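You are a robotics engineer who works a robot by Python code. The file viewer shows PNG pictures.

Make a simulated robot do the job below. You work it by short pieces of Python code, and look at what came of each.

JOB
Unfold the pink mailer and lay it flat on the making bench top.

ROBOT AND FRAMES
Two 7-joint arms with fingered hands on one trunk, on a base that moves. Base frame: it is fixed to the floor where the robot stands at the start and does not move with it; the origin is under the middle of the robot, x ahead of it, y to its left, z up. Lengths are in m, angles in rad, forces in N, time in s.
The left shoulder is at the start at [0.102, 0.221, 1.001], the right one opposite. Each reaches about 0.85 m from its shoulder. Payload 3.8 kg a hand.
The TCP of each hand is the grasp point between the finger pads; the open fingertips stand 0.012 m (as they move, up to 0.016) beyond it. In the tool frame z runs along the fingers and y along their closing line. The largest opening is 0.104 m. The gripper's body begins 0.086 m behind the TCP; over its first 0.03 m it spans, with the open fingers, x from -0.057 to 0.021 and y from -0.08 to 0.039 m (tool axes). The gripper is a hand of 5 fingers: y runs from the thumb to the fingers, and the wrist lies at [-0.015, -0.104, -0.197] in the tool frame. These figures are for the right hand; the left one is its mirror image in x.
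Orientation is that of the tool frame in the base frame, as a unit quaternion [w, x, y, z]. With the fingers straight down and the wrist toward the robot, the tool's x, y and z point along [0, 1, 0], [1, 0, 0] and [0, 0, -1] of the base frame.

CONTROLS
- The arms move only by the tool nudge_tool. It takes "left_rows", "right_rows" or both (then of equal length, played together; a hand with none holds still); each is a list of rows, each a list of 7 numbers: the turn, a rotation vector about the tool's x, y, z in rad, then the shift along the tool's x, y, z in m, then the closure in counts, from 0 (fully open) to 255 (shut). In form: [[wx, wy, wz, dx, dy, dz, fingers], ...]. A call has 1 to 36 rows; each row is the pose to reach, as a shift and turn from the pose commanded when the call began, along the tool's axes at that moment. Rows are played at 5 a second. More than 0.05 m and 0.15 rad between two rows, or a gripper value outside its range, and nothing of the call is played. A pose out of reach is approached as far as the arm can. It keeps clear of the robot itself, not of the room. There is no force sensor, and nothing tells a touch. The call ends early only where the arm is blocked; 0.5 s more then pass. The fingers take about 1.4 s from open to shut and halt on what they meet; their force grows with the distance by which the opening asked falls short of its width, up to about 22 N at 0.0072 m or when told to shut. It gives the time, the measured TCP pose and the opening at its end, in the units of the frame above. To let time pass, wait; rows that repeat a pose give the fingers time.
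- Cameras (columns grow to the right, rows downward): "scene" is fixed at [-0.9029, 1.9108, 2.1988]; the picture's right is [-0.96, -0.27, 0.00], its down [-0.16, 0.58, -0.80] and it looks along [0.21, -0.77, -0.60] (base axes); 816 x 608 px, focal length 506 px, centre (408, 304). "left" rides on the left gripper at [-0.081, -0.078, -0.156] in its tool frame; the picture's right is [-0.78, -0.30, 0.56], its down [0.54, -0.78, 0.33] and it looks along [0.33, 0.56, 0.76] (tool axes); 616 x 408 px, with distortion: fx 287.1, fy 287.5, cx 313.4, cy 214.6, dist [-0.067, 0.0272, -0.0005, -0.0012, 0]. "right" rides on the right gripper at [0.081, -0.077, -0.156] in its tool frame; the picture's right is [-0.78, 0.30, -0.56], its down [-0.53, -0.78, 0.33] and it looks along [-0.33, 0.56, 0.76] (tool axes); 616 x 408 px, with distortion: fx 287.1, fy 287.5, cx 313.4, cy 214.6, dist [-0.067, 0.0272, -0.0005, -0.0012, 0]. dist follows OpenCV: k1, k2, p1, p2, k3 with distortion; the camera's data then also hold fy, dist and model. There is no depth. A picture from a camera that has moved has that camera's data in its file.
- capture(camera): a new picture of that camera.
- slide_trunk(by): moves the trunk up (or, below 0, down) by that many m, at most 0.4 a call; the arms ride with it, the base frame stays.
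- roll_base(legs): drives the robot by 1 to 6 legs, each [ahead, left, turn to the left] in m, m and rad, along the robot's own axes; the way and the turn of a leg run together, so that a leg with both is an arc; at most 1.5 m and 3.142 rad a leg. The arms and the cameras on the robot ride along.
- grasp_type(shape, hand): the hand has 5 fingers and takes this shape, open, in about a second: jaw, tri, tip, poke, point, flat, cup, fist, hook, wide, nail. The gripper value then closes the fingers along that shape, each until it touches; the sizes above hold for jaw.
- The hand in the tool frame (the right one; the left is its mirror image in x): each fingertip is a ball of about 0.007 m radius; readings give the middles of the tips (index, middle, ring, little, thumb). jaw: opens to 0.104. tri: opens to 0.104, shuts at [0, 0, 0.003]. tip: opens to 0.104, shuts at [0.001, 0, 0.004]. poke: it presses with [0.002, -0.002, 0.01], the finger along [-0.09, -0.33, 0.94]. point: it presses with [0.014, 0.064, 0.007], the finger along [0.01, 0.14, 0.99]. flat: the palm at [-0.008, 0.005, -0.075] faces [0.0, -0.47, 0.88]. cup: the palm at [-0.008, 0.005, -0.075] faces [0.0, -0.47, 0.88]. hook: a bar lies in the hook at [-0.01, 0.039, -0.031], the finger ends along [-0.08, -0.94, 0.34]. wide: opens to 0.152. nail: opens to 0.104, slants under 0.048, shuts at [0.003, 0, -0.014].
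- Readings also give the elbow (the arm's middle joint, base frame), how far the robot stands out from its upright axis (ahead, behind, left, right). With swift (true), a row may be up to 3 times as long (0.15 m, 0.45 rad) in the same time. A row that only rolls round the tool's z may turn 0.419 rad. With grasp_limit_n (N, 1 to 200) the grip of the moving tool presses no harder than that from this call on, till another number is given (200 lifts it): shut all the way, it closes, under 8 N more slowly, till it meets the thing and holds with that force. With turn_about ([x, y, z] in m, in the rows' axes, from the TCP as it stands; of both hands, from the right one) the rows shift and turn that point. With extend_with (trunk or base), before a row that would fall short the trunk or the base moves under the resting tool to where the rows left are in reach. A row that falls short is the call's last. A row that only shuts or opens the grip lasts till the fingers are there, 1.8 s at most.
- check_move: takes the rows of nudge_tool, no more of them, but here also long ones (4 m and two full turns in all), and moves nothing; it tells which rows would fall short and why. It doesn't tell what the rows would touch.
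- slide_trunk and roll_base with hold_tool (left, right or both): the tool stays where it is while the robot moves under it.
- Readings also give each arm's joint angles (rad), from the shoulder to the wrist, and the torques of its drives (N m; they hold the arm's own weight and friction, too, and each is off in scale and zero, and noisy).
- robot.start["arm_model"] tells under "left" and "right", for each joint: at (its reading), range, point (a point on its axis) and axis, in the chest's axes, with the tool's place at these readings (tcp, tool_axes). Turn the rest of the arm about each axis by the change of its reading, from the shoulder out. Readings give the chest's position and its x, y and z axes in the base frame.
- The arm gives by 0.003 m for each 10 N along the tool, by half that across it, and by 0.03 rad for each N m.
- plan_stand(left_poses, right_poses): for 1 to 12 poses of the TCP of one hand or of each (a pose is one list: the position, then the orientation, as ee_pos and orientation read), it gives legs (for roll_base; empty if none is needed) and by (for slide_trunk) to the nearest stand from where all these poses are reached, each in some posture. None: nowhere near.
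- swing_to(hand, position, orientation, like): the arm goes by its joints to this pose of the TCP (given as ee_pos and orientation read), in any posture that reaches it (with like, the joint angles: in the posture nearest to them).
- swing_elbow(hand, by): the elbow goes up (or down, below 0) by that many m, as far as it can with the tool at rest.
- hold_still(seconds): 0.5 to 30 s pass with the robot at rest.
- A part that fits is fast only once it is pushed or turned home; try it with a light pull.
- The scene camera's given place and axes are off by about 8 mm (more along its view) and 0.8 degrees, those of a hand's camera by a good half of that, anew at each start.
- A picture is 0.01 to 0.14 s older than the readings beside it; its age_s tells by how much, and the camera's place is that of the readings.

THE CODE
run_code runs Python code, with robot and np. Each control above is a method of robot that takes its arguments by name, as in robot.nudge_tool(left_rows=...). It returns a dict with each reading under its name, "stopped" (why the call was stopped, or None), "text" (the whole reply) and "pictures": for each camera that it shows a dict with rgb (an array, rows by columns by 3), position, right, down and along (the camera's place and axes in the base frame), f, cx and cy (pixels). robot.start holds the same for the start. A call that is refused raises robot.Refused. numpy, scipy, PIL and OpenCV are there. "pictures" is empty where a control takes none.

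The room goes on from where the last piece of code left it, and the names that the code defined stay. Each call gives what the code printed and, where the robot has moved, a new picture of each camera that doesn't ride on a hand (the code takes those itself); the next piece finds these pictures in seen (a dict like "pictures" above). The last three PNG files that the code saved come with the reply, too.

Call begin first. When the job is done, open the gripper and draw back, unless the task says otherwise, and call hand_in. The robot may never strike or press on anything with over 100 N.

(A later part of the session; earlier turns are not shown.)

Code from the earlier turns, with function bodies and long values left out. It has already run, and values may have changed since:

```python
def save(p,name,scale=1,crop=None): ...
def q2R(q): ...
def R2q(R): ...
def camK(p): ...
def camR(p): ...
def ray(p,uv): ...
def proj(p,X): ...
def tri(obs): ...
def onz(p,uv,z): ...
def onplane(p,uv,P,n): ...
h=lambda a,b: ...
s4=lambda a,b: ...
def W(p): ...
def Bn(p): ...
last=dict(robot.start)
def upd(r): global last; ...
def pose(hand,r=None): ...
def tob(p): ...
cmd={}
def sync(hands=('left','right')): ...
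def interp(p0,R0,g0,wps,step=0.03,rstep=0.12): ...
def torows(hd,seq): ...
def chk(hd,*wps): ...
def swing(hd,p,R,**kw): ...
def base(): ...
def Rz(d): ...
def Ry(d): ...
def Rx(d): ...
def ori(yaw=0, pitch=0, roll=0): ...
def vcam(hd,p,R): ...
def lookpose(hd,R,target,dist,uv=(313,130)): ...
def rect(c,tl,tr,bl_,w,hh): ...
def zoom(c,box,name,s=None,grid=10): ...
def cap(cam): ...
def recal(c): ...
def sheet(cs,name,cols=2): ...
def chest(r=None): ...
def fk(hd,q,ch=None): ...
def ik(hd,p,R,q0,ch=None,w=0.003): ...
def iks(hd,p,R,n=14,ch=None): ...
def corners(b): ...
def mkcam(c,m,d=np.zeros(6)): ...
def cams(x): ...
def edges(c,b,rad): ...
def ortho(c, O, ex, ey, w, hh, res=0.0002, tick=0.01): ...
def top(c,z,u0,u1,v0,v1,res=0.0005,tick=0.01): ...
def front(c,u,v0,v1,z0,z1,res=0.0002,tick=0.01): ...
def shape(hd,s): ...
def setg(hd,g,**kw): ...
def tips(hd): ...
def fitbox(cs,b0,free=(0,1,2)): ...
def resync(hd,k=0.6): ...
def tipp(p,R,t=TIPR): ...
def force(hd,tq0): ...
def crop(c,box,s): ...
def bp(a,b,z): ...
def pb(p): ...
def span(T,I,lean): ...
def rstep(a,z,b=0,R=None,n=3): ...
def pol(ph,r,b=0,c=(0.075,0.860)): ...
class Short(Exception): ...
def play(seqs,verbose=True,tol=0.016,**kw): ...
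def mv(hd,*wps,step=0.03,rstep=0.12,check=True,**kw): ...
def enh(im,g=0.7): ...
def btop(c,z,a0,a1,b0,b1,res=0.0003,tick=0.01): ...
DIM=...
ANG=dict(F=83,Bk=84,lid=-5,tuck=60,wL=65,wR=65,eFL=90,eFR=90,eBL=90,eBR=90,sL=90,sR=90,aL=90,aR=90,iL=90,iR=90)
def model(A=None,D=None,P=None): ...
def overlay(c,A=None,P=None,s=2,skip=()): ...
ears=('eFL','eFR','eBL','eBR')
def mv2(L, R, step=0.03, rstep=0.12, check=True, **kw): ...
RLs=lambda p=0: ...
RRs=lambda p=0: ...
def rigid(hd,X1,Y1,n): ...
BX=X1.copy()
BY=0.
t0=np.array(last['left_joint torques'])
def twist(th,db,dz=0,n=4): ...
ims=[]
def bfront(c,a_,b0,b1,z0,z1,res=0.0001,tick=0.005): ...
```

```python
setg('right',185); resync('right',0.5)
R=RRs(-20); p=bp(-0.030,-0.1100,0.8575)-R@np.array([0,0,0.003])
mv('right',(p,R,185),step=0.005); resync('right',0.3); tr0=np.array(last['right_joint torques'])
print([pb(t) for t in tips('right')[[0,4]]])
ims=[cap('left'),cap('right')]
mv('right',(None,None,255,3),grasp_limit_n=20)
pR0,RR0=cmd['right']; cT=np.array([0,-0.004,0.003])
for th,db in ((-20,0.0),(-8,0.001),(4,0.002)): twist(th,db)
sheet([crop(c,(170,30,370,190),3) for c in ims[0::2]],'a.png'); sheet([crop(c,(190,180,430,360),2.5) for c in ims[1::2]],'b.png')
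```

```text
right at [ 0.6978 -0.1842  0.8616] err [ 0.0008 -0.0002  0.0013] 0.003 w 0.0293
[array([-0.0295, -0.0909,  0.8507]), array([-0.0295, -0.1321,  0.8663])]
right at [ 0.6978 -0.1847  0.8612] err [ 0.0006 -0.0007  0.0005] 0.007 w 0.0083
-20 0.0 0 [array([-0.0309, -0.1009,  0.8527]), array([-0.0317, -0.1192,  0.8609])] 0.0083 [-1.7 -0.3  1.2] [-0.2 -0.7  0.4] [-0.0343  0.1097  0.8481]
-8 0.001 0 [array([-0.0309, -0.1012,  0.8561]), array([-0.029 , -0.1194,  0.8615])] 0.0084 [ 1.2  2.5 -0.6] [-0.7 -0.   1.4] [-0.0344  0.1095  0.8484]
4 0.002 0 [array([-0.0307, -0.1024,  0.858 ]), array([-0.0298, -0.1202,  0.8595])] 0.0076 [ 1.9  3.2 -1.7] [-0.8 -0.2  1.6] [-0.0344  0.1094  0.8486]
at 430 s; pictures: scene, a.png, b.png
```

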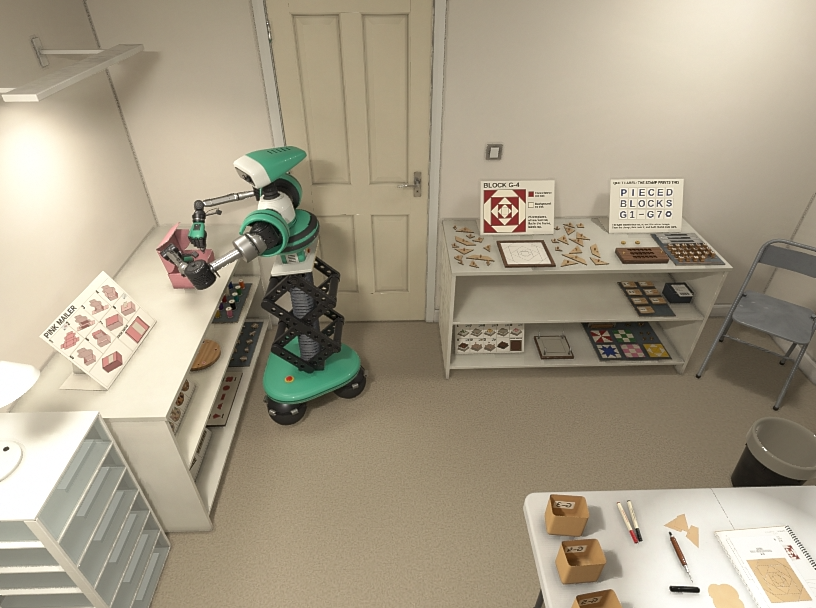

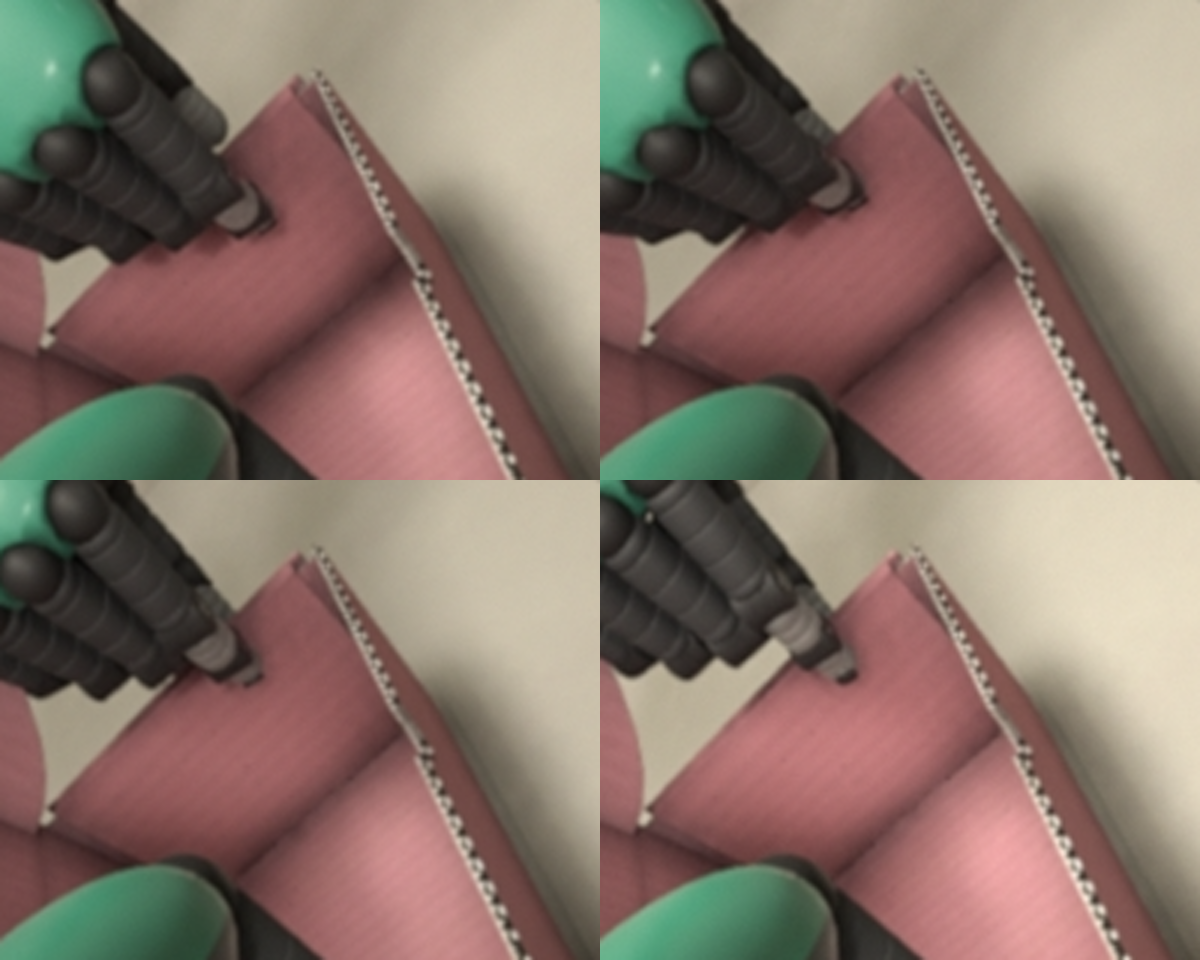

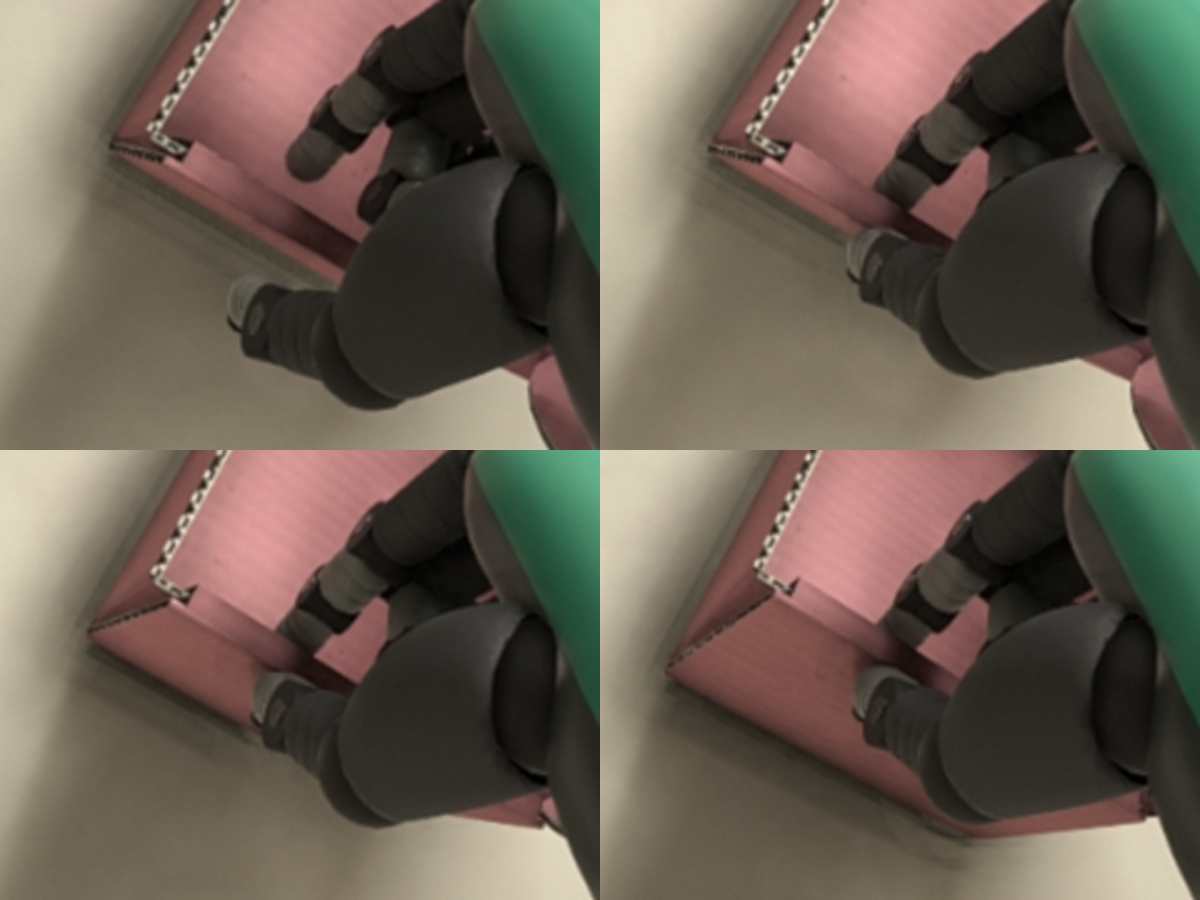

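```python
import inspect
cl=cap('left'); cr=cap('right'); cs=cap('scene')
save(cl['rgb'],'l.png',2); save(cr['rgb'],'r.png',2); save(cs['rgb'],'s.png',1)
print(pose('left'),pose('right'))
```

```text
(array([0.6926, 0.0344, 0.8486]), array([[ 1.    ,  0.0001, -0.0023],
       [ 0.0001, -1.    , -0.0017],
       [-0.0023,  0.0017, -1.    ]])) (array([ 0.6975, -0.1881,  0.8612]), array([[-1.    , -0.0001,  0.0002],
       [-0.0001,  0.9978,  0.0667],
       [-0.0002,  0.0667, -0.9978]]))
at 430 s; pictures: l.png, r.png, s.png
```

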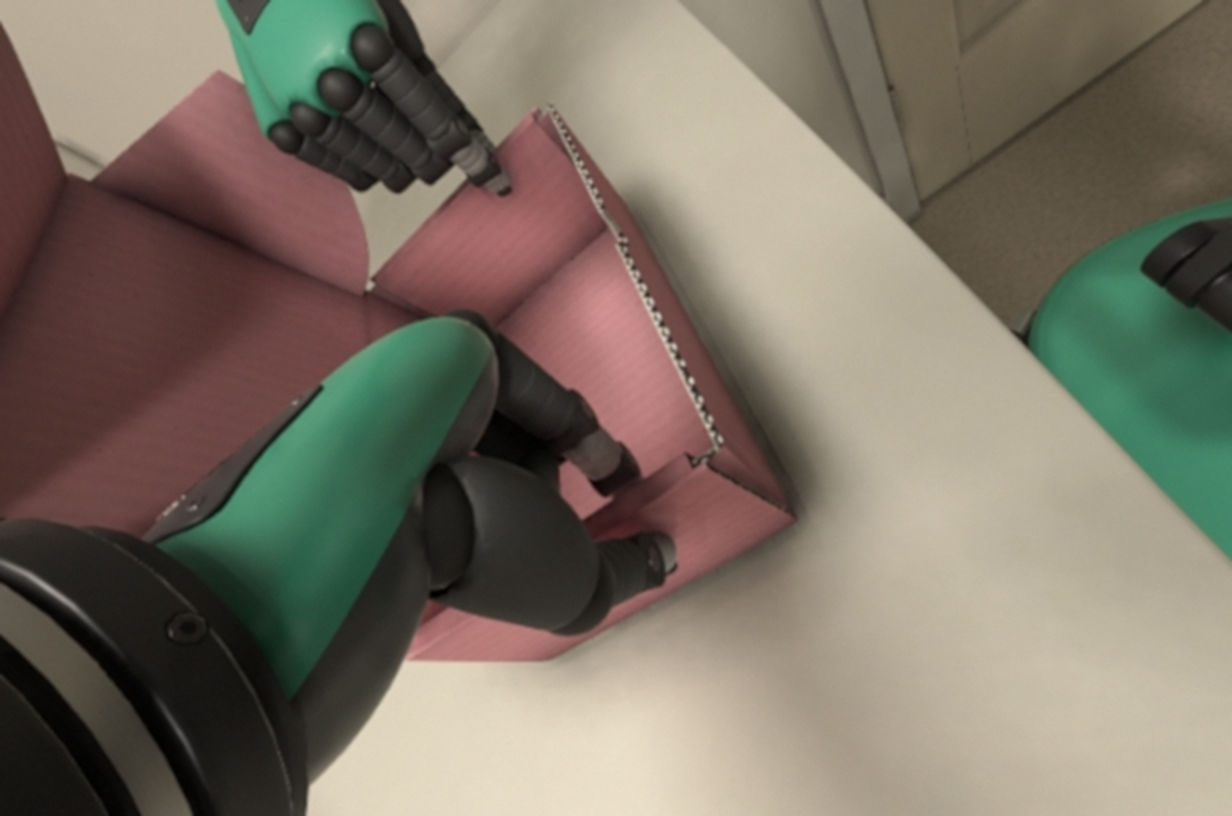

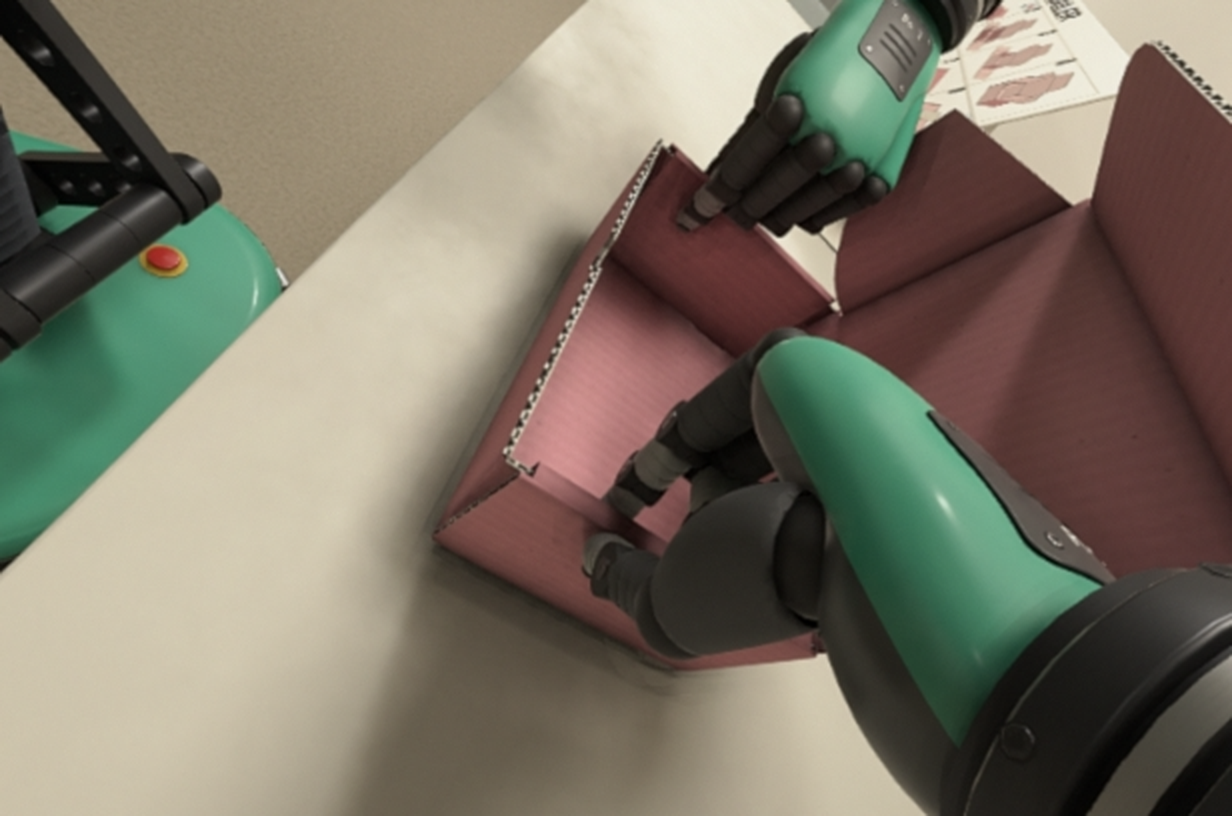

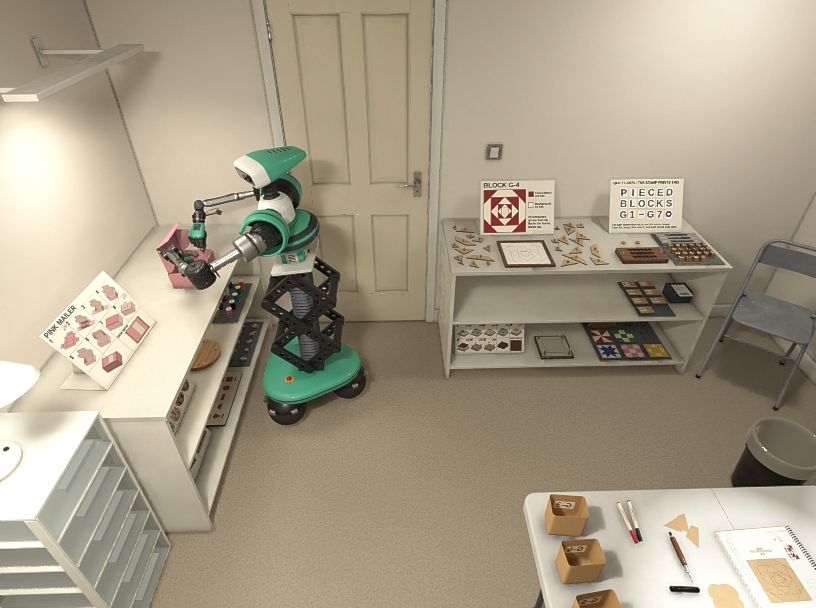

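```python
ims=[]
twist(10,0.004); twist(16,0.006); twist(22,0.008)
sheet([crop(c,(170,30,370,190),3) for c in ims[0::2]]+[crop(c,(210,160,410,320),3) for c in ims[1::2]],'a.png',3)
```

```text
10 0.004 0 [array([-0.0311, -0.1018,  0.8611]), array([-0.0304, -0.1205,  0.861 ])] 0.0081 [ 3.1  5.9 -2.6] [-0.7 -1.7  2.5] [-0.0344  0.1094  0.8487]
16 0.006 0 [array([-0.0332, -0.1034,  0.8603]), array([-0.0321, -0.12  ,  0.8588])] 0.0082 [ 5.1  8.7 -3.9] [-0.4 -3.5  2.2] [-0.0347  0.1087  0.8493]
22 0.008 0 [array([-0.0293, -0.1041,  0.8628]), array([-0.0289, -0.1223,  0.8596])] 0.0082 [ 4.6  9.8 -4.3] [-0.7 -4.8  3.2] [-0.0356  0.1097  0.8496]
at 434 s; pictures: scene, a.png
```

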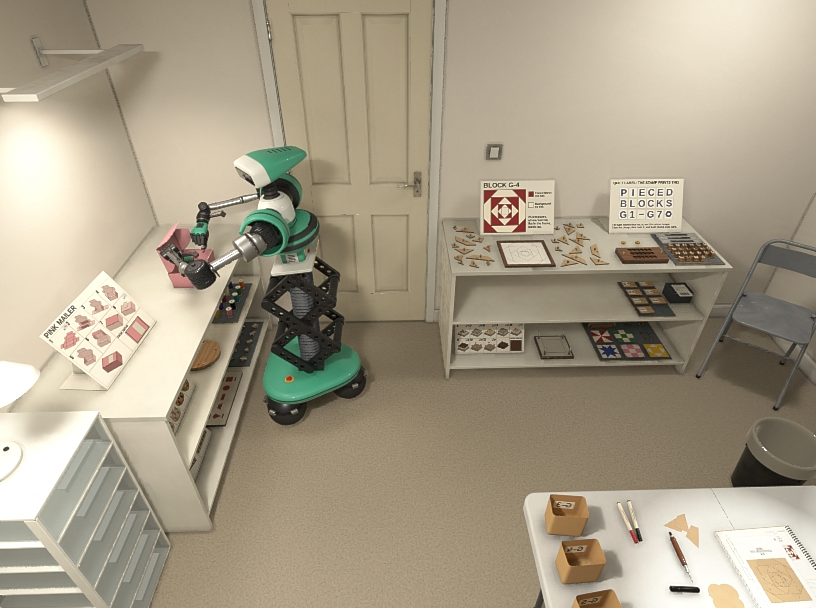

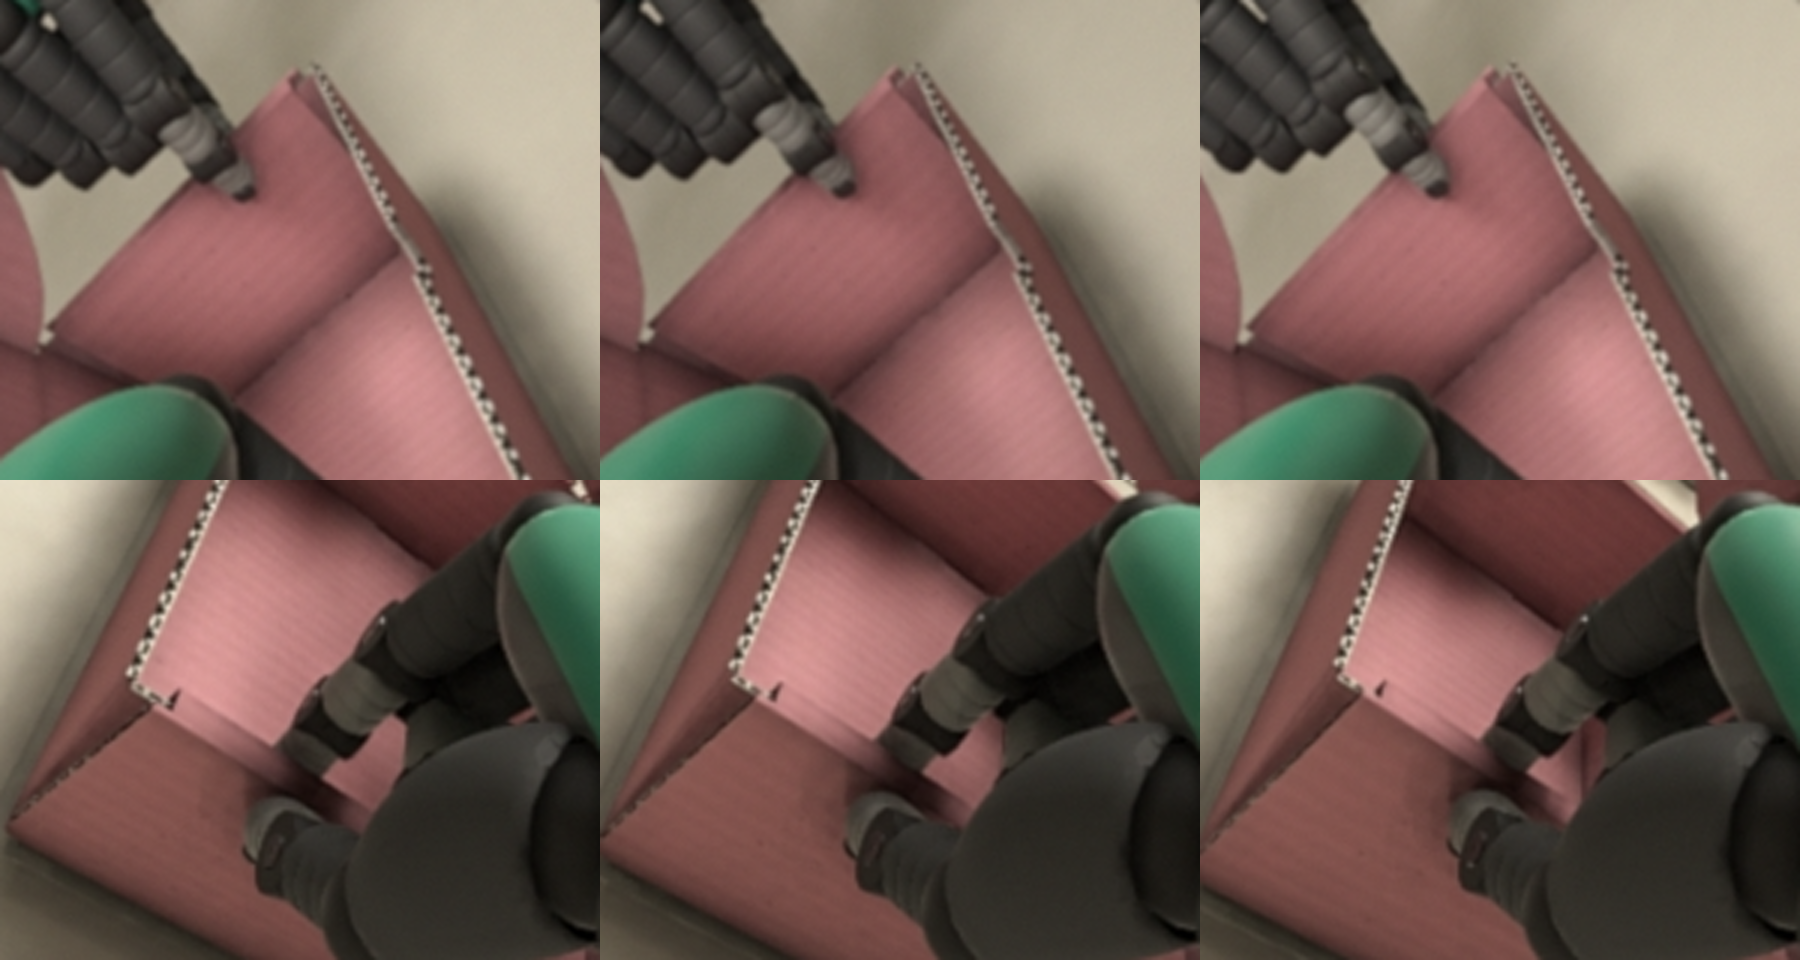

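```python
ims=[]
twist(22,0.011,-0.001); twist(22,0.014,-0.001); twist(22,0.017,-0.001)
sheet([crop(c,(170,30,370,190),3) for c in ims[0::2]]+[crop(c,(210,160,410,320),3) for c in ims[1::2]],'a.png',3)
print(tips('left')[[0,4]],last['left_width'])
```

```text
22 0.011 -0.001 [array([-0.0313, -0.1063,  0.8627]), array([-0.0317, -0.1242,  0.8591])] 0.0079 [ 4.7 12.4 -4.6] [-0.8 -6.5  3.7] [-0.0352  0.107   0.8488]
22 0.014 -0.001 [array([-0.0313, -0.1087,  0.8627]), array([-0.0315, -0.1252,  0.8588])] 0.008 [ 6.2 15.5 -4.7] [-0.1 -8.5  3.2] [-0.0353  0.1065  0.849 ]
22 0.017 -0.001 [array([-0.0307, -0.1098,  0.861 ]), array([-0.0306, -0.1271,  0.8589])] 0.008 [ 4.9 16.5 -4.5] [ -0.1 -10.3   3.6] [-0.0355  0.1067  0.8508]
[[0.6891 0.0193 0.8458]
 [0.6904 0.0377 0.8491]] 0.0042
at 437 s; pictures: scene, a.png
```

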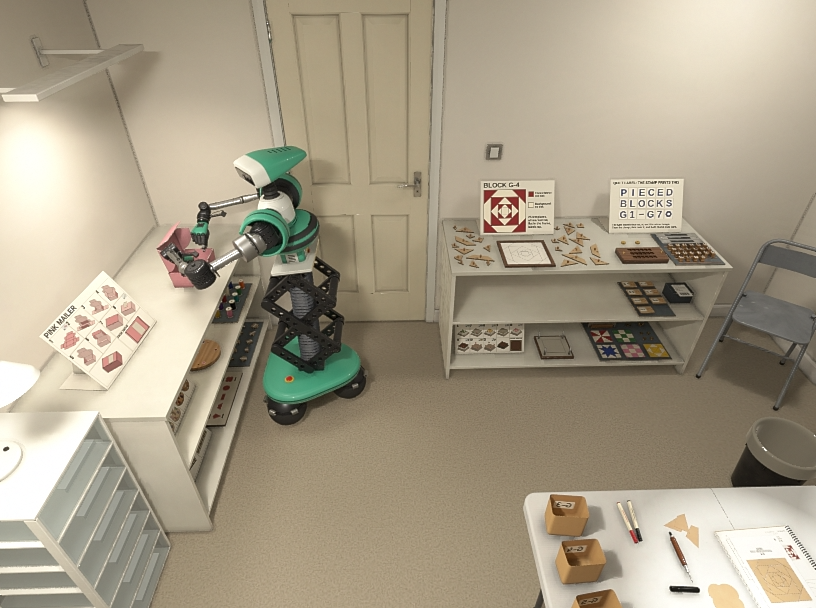

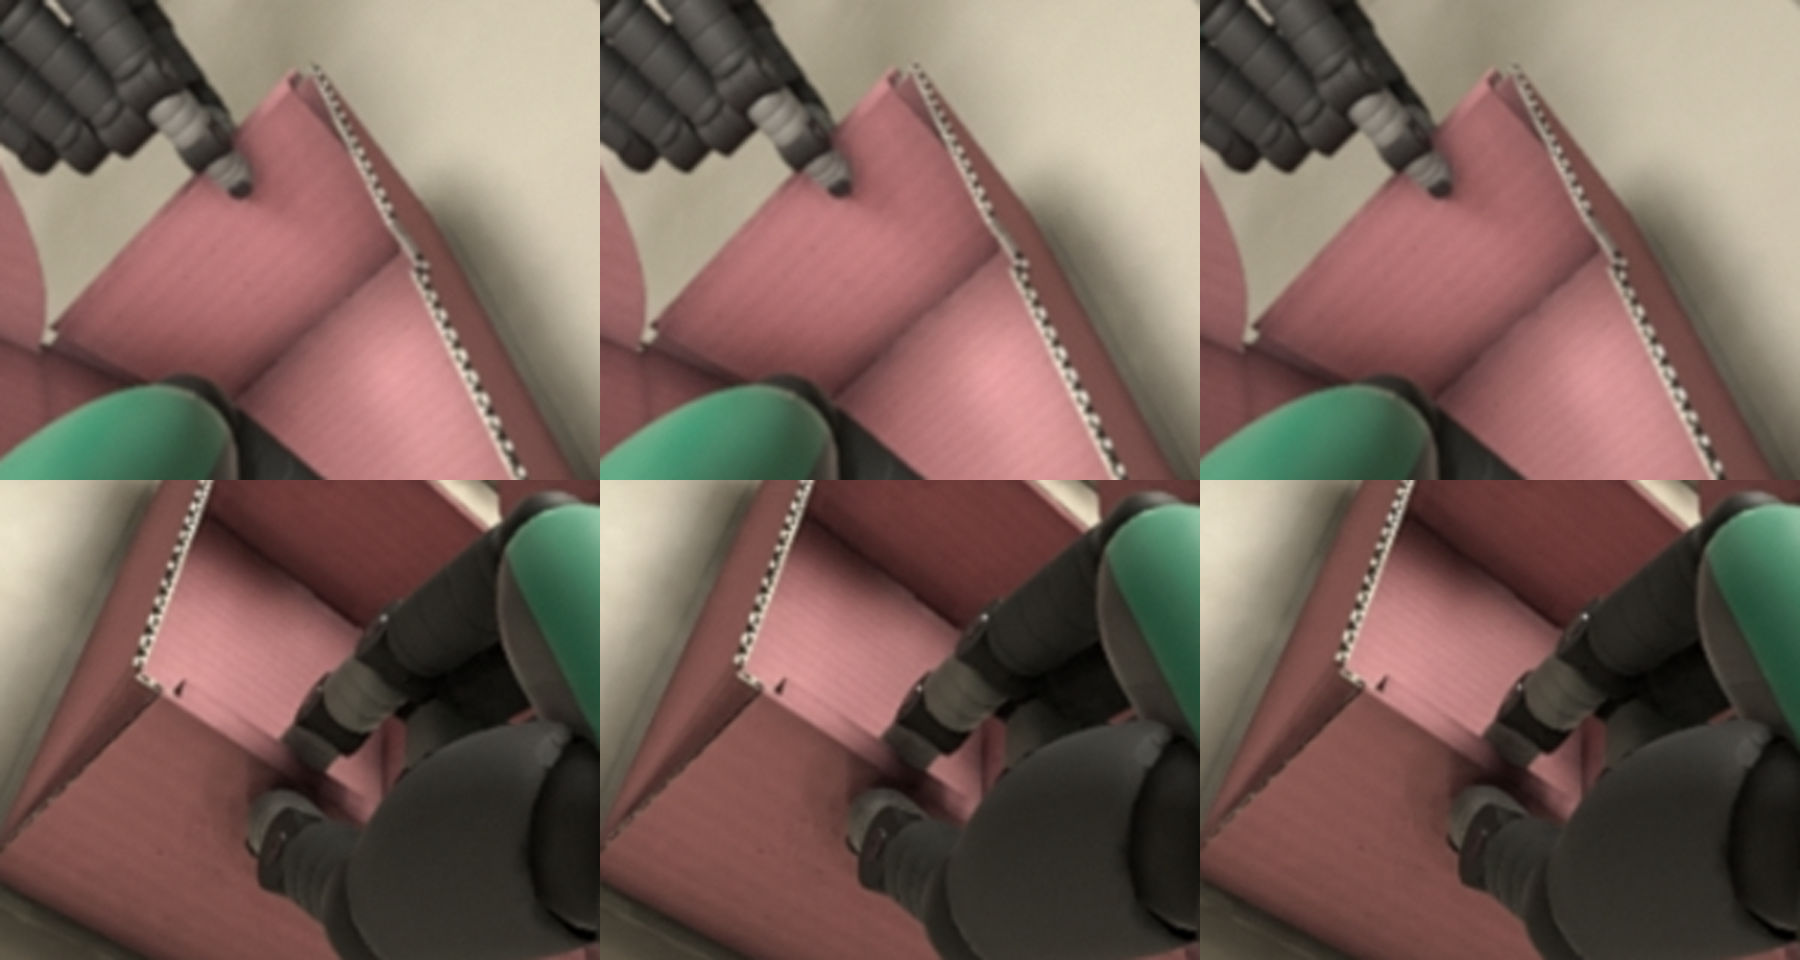

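```python
ims=[]
twist(22,0.002,-0.001)
print(np.round(last['right_fingertips'],4)[[0,4]])
p,R=cmd['right']
mv('right',(p,R,170,4),verbose=False)
print(np.round(last['right_fingertips'],4)[[0,4]])
pl,Rl=cmd['left']
mv('left',(pl,Rl,170,4),verbose=False)
mv2([(pl+[0,0.0,0.09],Rl,170)],[(p+[0,-0.02,0.07],R,170)])
cl=cap('left'); cr=cap('right'); sheet([cl,cr],'a.png')
print(pose('left'),pose('right'), last['left_joint angles'])
```

```text
22 0.002 -0.001 [array([-0.0307, -0.0996,  0.863 ]), array([-0.0302, -0.1175,  0.8585])] 0.0083 [ 5.3  3.1 -4. ] [-0.  -0.1  1.9] [-0.0348  0.1095  0.8483]
[[ 0.0011  0.012   0.0039]
 [ 0.0007 -0.0063  0.0015]]
[[ 0.0001  0.0252  0.0038]
 [-0.0003 -0.0255  0.0027]]
left at [0.6907 0.0348 0.9377] err [-0.0018 -0.0003 -0.0005] 0.002 w 0.0314
right at [ 0.6982 -0.2091  0.9319] err [ 0.0009 -0.0008 -0.0006] 0.004 w 0.0373
(array([0.6907, 0.0348, 0.9377]), array([[ 1.    ,  0.0001,  0.    ],
       [ 0.0001, -1.    ,  0.    ],
       [ 0.    ,  0.    , -1.    ]])) (array([ 0.6982, -0.2091,  0.9319]), array([[-1.    , -0.0016, -0.0004],
       [-0.0016,  0.9283,  0.3717],
       [-0.0002,  0.3717, -0.9283]])) [1.45, 0.674, -1.372, 1.662, 1.785, -1.115, -0.688]
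at 445 s; pictures: scene, a.png
```

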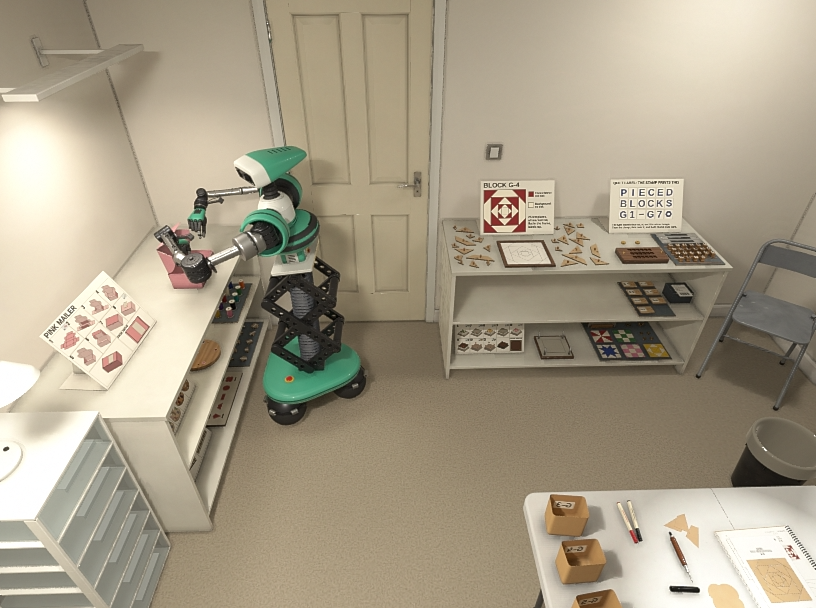

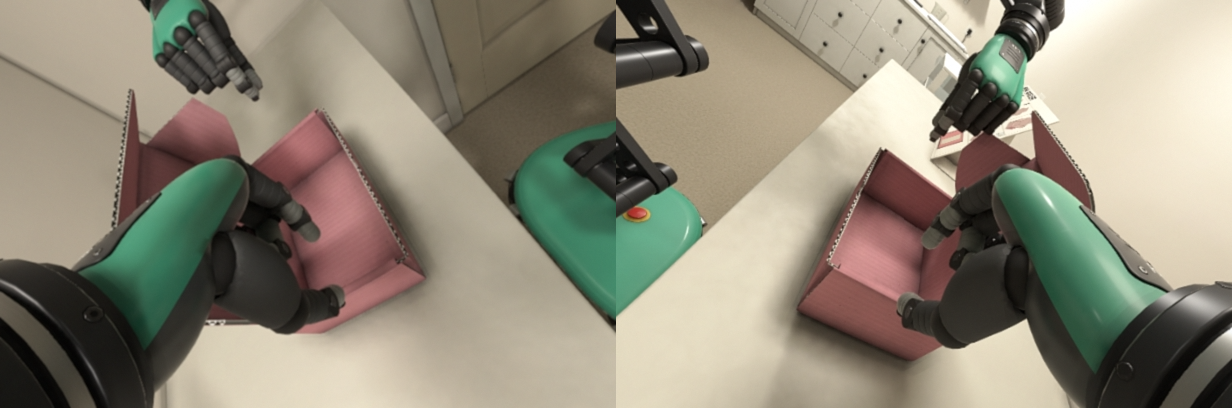

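```python
mv('right',([0.69,-0.25,0.94],RRs(22),170))
pl,Rl=cmd['left']
mv('left',([0.655,0.03,0.96],Rl,170),([0.645,-0.04,0.96],ori(-45,0,0),170),([0.645,-0.05,0.96],ori(0,0,0),170))
print(last['left_joint angles'])
shape('left','wide')
print(np.round(last['left_fingertips'],4))
for g in [40,80]:
    setg('left',g); print(g,last['left_width'],np.round(last['left_fingertips'],4))
cl=cap('left'); cr=cap('right'); sheet([cl,cr],'a.png')
```

```text
right at [ 0.6902 -0.2495  0.9385] err [ 0.0002  0.0005 -0.0015] 0.003 w 0.0373
left at [ 0.6434 -0.0517  0.9599] err [-0.0016 -0.0017 -0.0001] 0.004 w 0.0314
[1.581, 0.309, -1.524, 1.979, 0.836, -1.669, 1.616]
[[-0.0058  0.0813 -0.0143]
 [ 0.0101  0.0813 -0.0119]
 [ 0.028   0.0801 -0.0146]
 [ 0.0459  0.0709 -0.0295]
 [ 0.0001 -0.0836 -0.0138]]
40 0.1277 [[-0.0051  0.0708 -0.0042]
 [ 0.0113  0.0708 -0.0038]
 [ 0.0271  0.0723 -0.0075]
 [ 0.0434  0.0679 -0.0274]
 [ 0.0001 -0.0702 -0.0043]]
80 0.1042 [[-0.006   0.0591  0.0026]
 [ 0.0109  0.0578  0.0037]
 [ 0.0268  0.0599  0.0001]
 [ 0.0432  0.0583 -0.019 ]
 [ 0.0003 -0.0605  0.0017]]
at 453 s; pictures: scene, a.png
```

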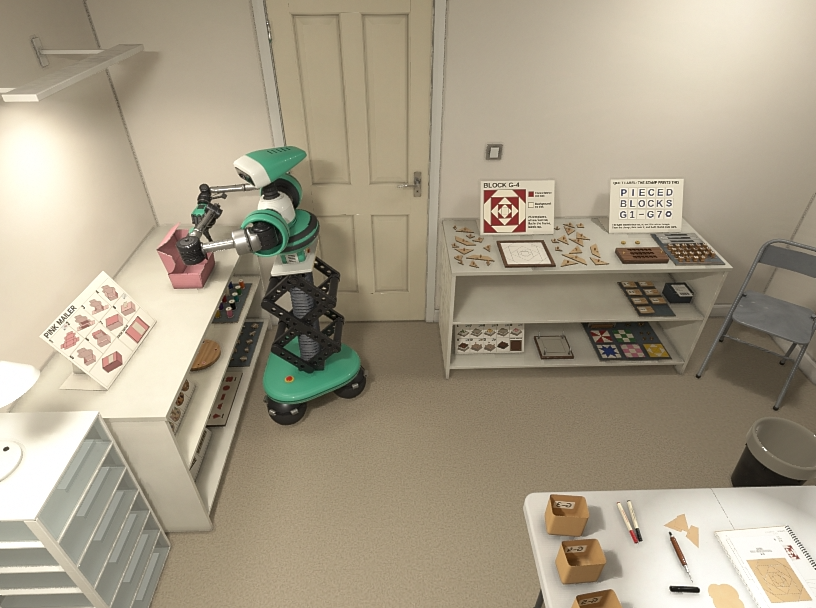

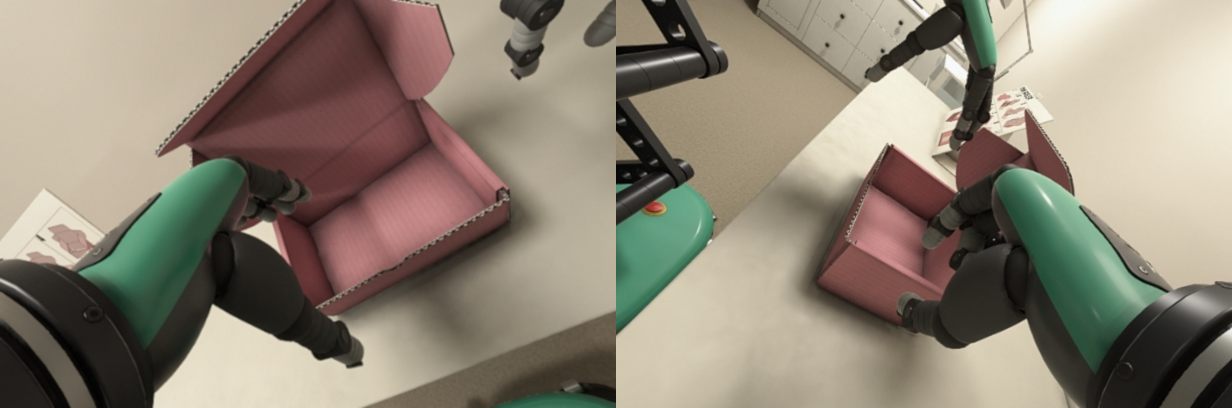

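```python
print(ANG,DIM,BX,BY)
o=overlay(cl,ANG,None,skip=ears) if False else None
```

```text
{'F': 84, 'Bk': 84, 'lid': -5, 'tuck': 60, 'wL': 80, 'wR': 80, 'eFL': 90, 'eFR': 90, 'eBL': 90, 'eBR': 90, 'sL': 90, 'sR': 90, 'aL': 90, 'aR': 90, 'iL': 90, 'iR': 90} {'ad': 0.0687, 'bs': 0.113, 'hf': 0.077, 'hb': 0.0785, 'wf': 0.109, 'll': 0.133, 'wl': 0.1015, 'lt': 0.062, 'wt': 0.097, 'hw': 0.06, 'le': 0.06, 'hs': 0.0775, 'sp': 0.007, 'hi': 0.075, 'ai': 0.066} [ 0.727 -0.075  0.   ] 0.0
at 453 s; pictures: none, as the robot has not moved
```

```python
ears=('eFL','eFR','eBL','eBR')
save(overlay(cl,ANG,None,s=3,skip=ears)[0:1000,400:1700],'a.png'); save(overlay(cr,ANG,None,s=3,skip=ears)[300:1150,500:1500],'b.png')
```

```text
at 453 s; pictures: a.png, b.png
```

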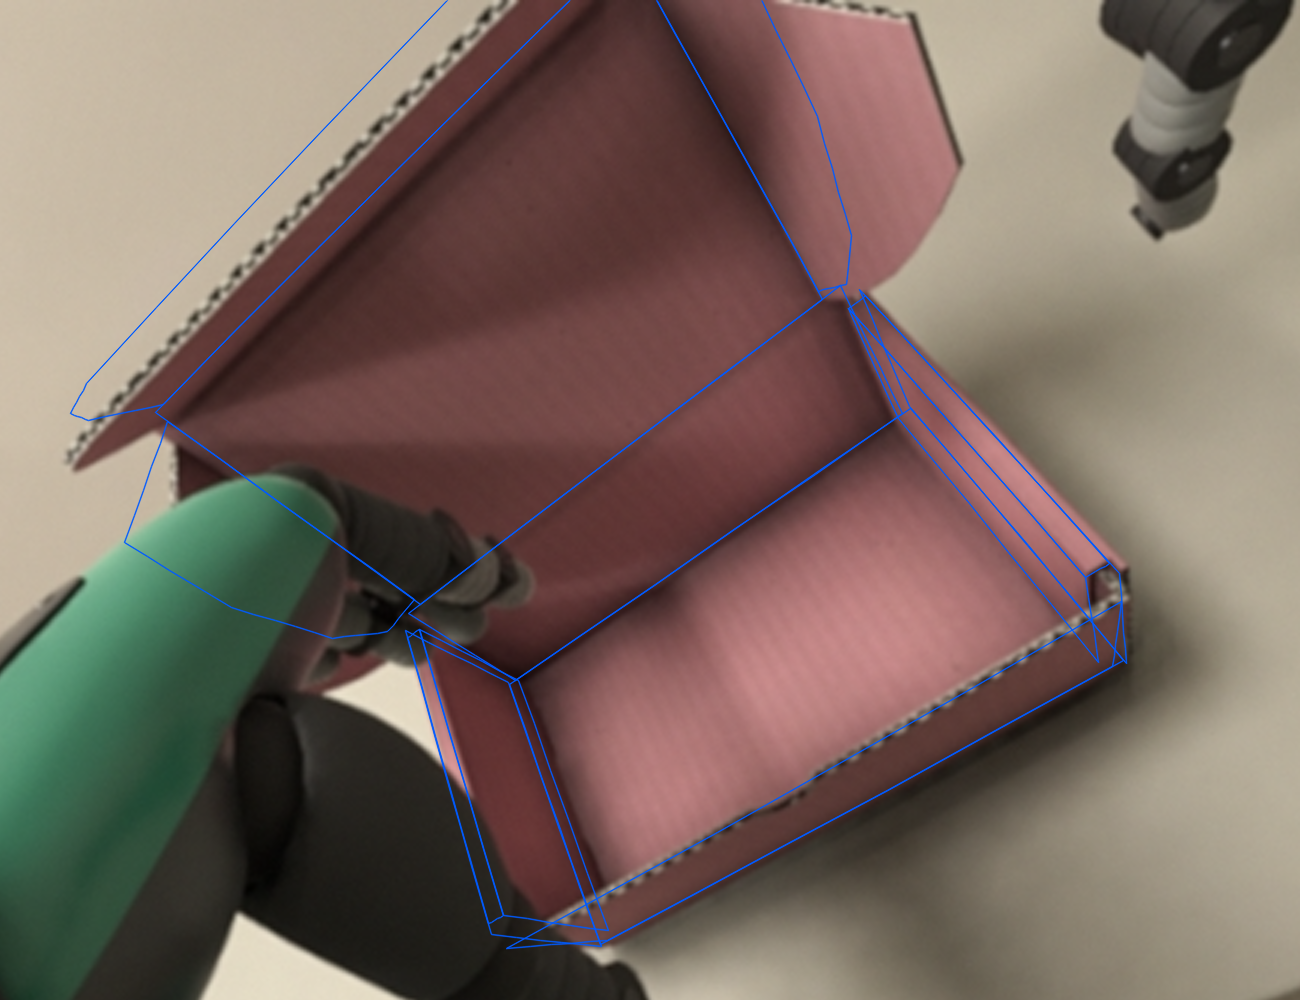

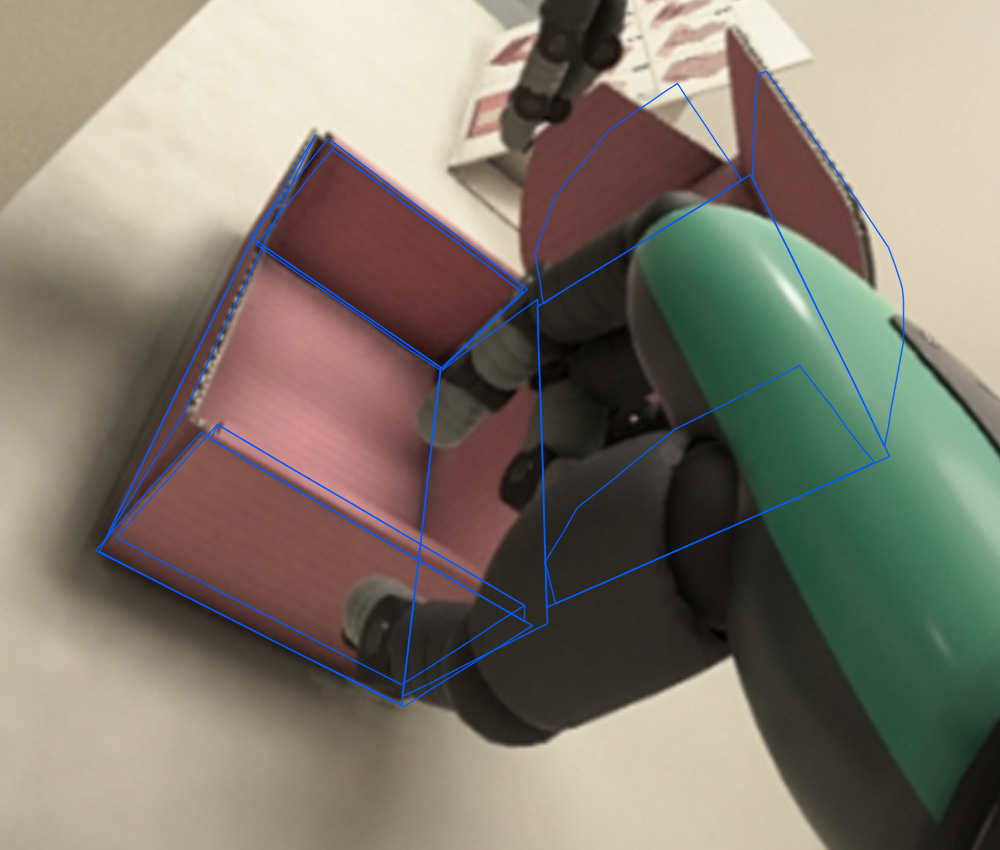

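```python
save(crop(cl,(470,165,530,235),14),'a.png'); save(crop(cl,(495,20,555,90),12),'b.png')
```

```text
at 453 s; pictures: a.png, b.png
```

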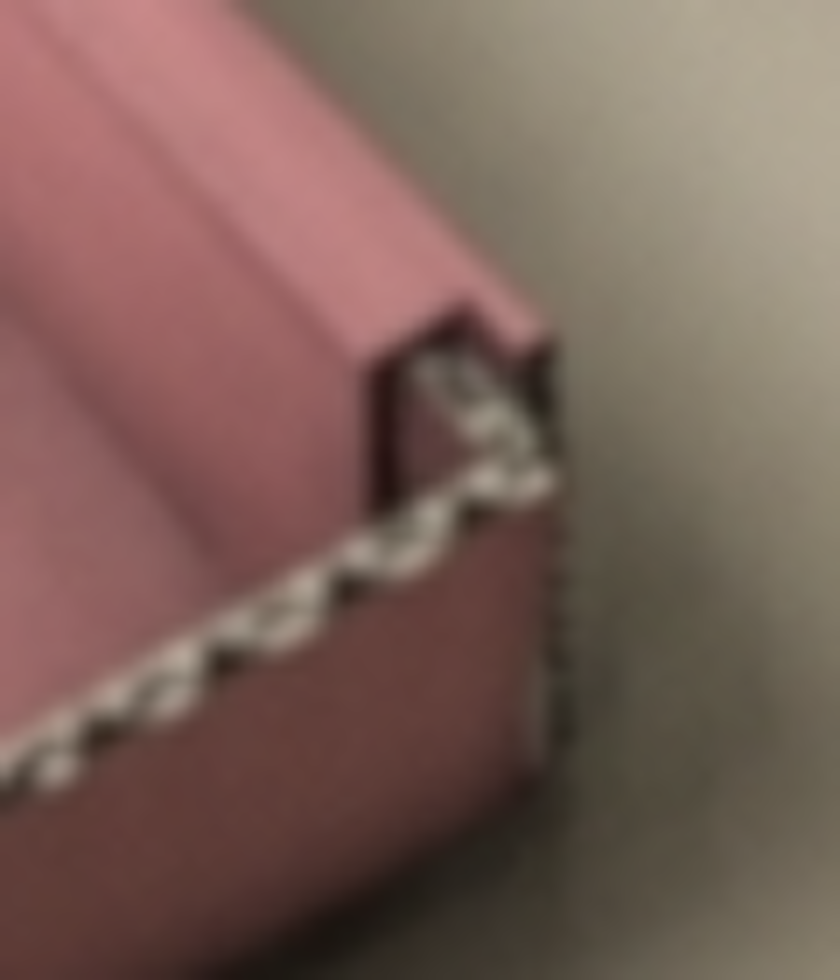

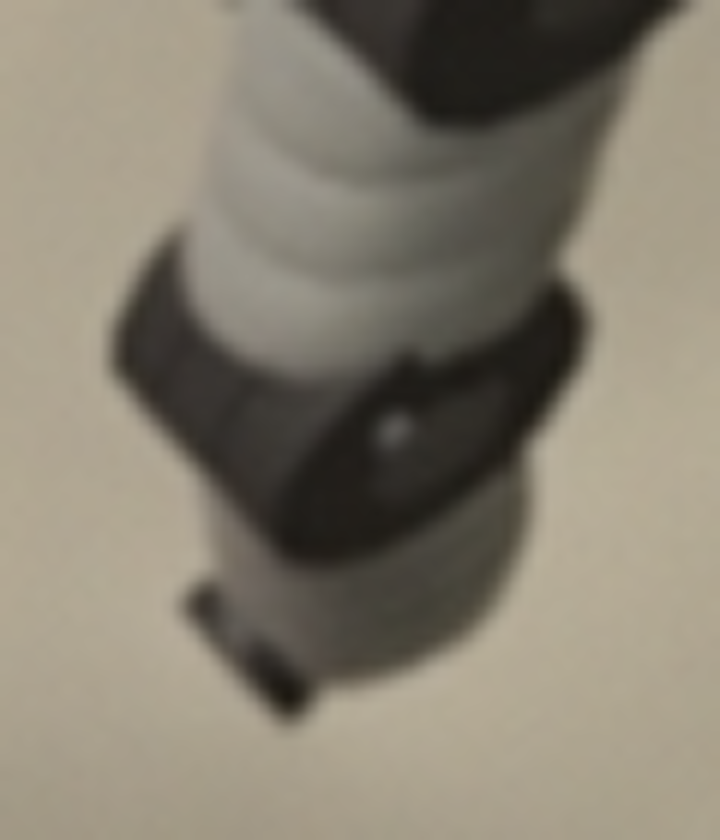

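```python
R0_=ori(0,0,0)
mv('left',([0.66,-0.06,0.89],R0_,90),([0.727,-0.06,0.885],R0_,90),([0.727,-0.06,0.847],R0_,90),grasp_limit_n=200)
ims=[cap('left'),cap('right')]
for g in [55,40,25]:
    setg('left',g); print(g,last['left_width'],[pb(t) for t in tips('left')])
    ims+= [cap('left'),cap('right')]
sheet(ims,'a.png')
```

```text
left at [ 0.7291 -0.0601  0.8458] err [ 0.0021 -0.0001 -0.0012] 0.002 w 0.0967
55 0.1198 [array([0.0633, 0.0099, 0.845 ]), array([0.0661, 0.0262, 0.8468]), array([0.0685, 0.0421, 0.851 ]), array([0.0658, 0.0572, 0.8694]), array([-0.0613,  0.0166,  0.8483])]
40 0.1301 [array([0.0716, 0.0083, 0.8503]), array([0.0656, 0.0266, 0.847 ]), array([0.0723, 0.0432, 0.8544]), array([0.0703, 0.0596, 0.8746]), array([-0.0621,  0.0159,  0.848 ])]
25 0.1391 [array([0.0729, 0.0092, 0.8518]), array([0.0673, 0.0251, 0.8499]), array([0.0747, 0.0423, 0.8555]), array([0.0736, 0.059 , 0.8772]), array([-0.0591,  0.0163,  0.8473])]
at 462 s; pictures: scene, a.png
```

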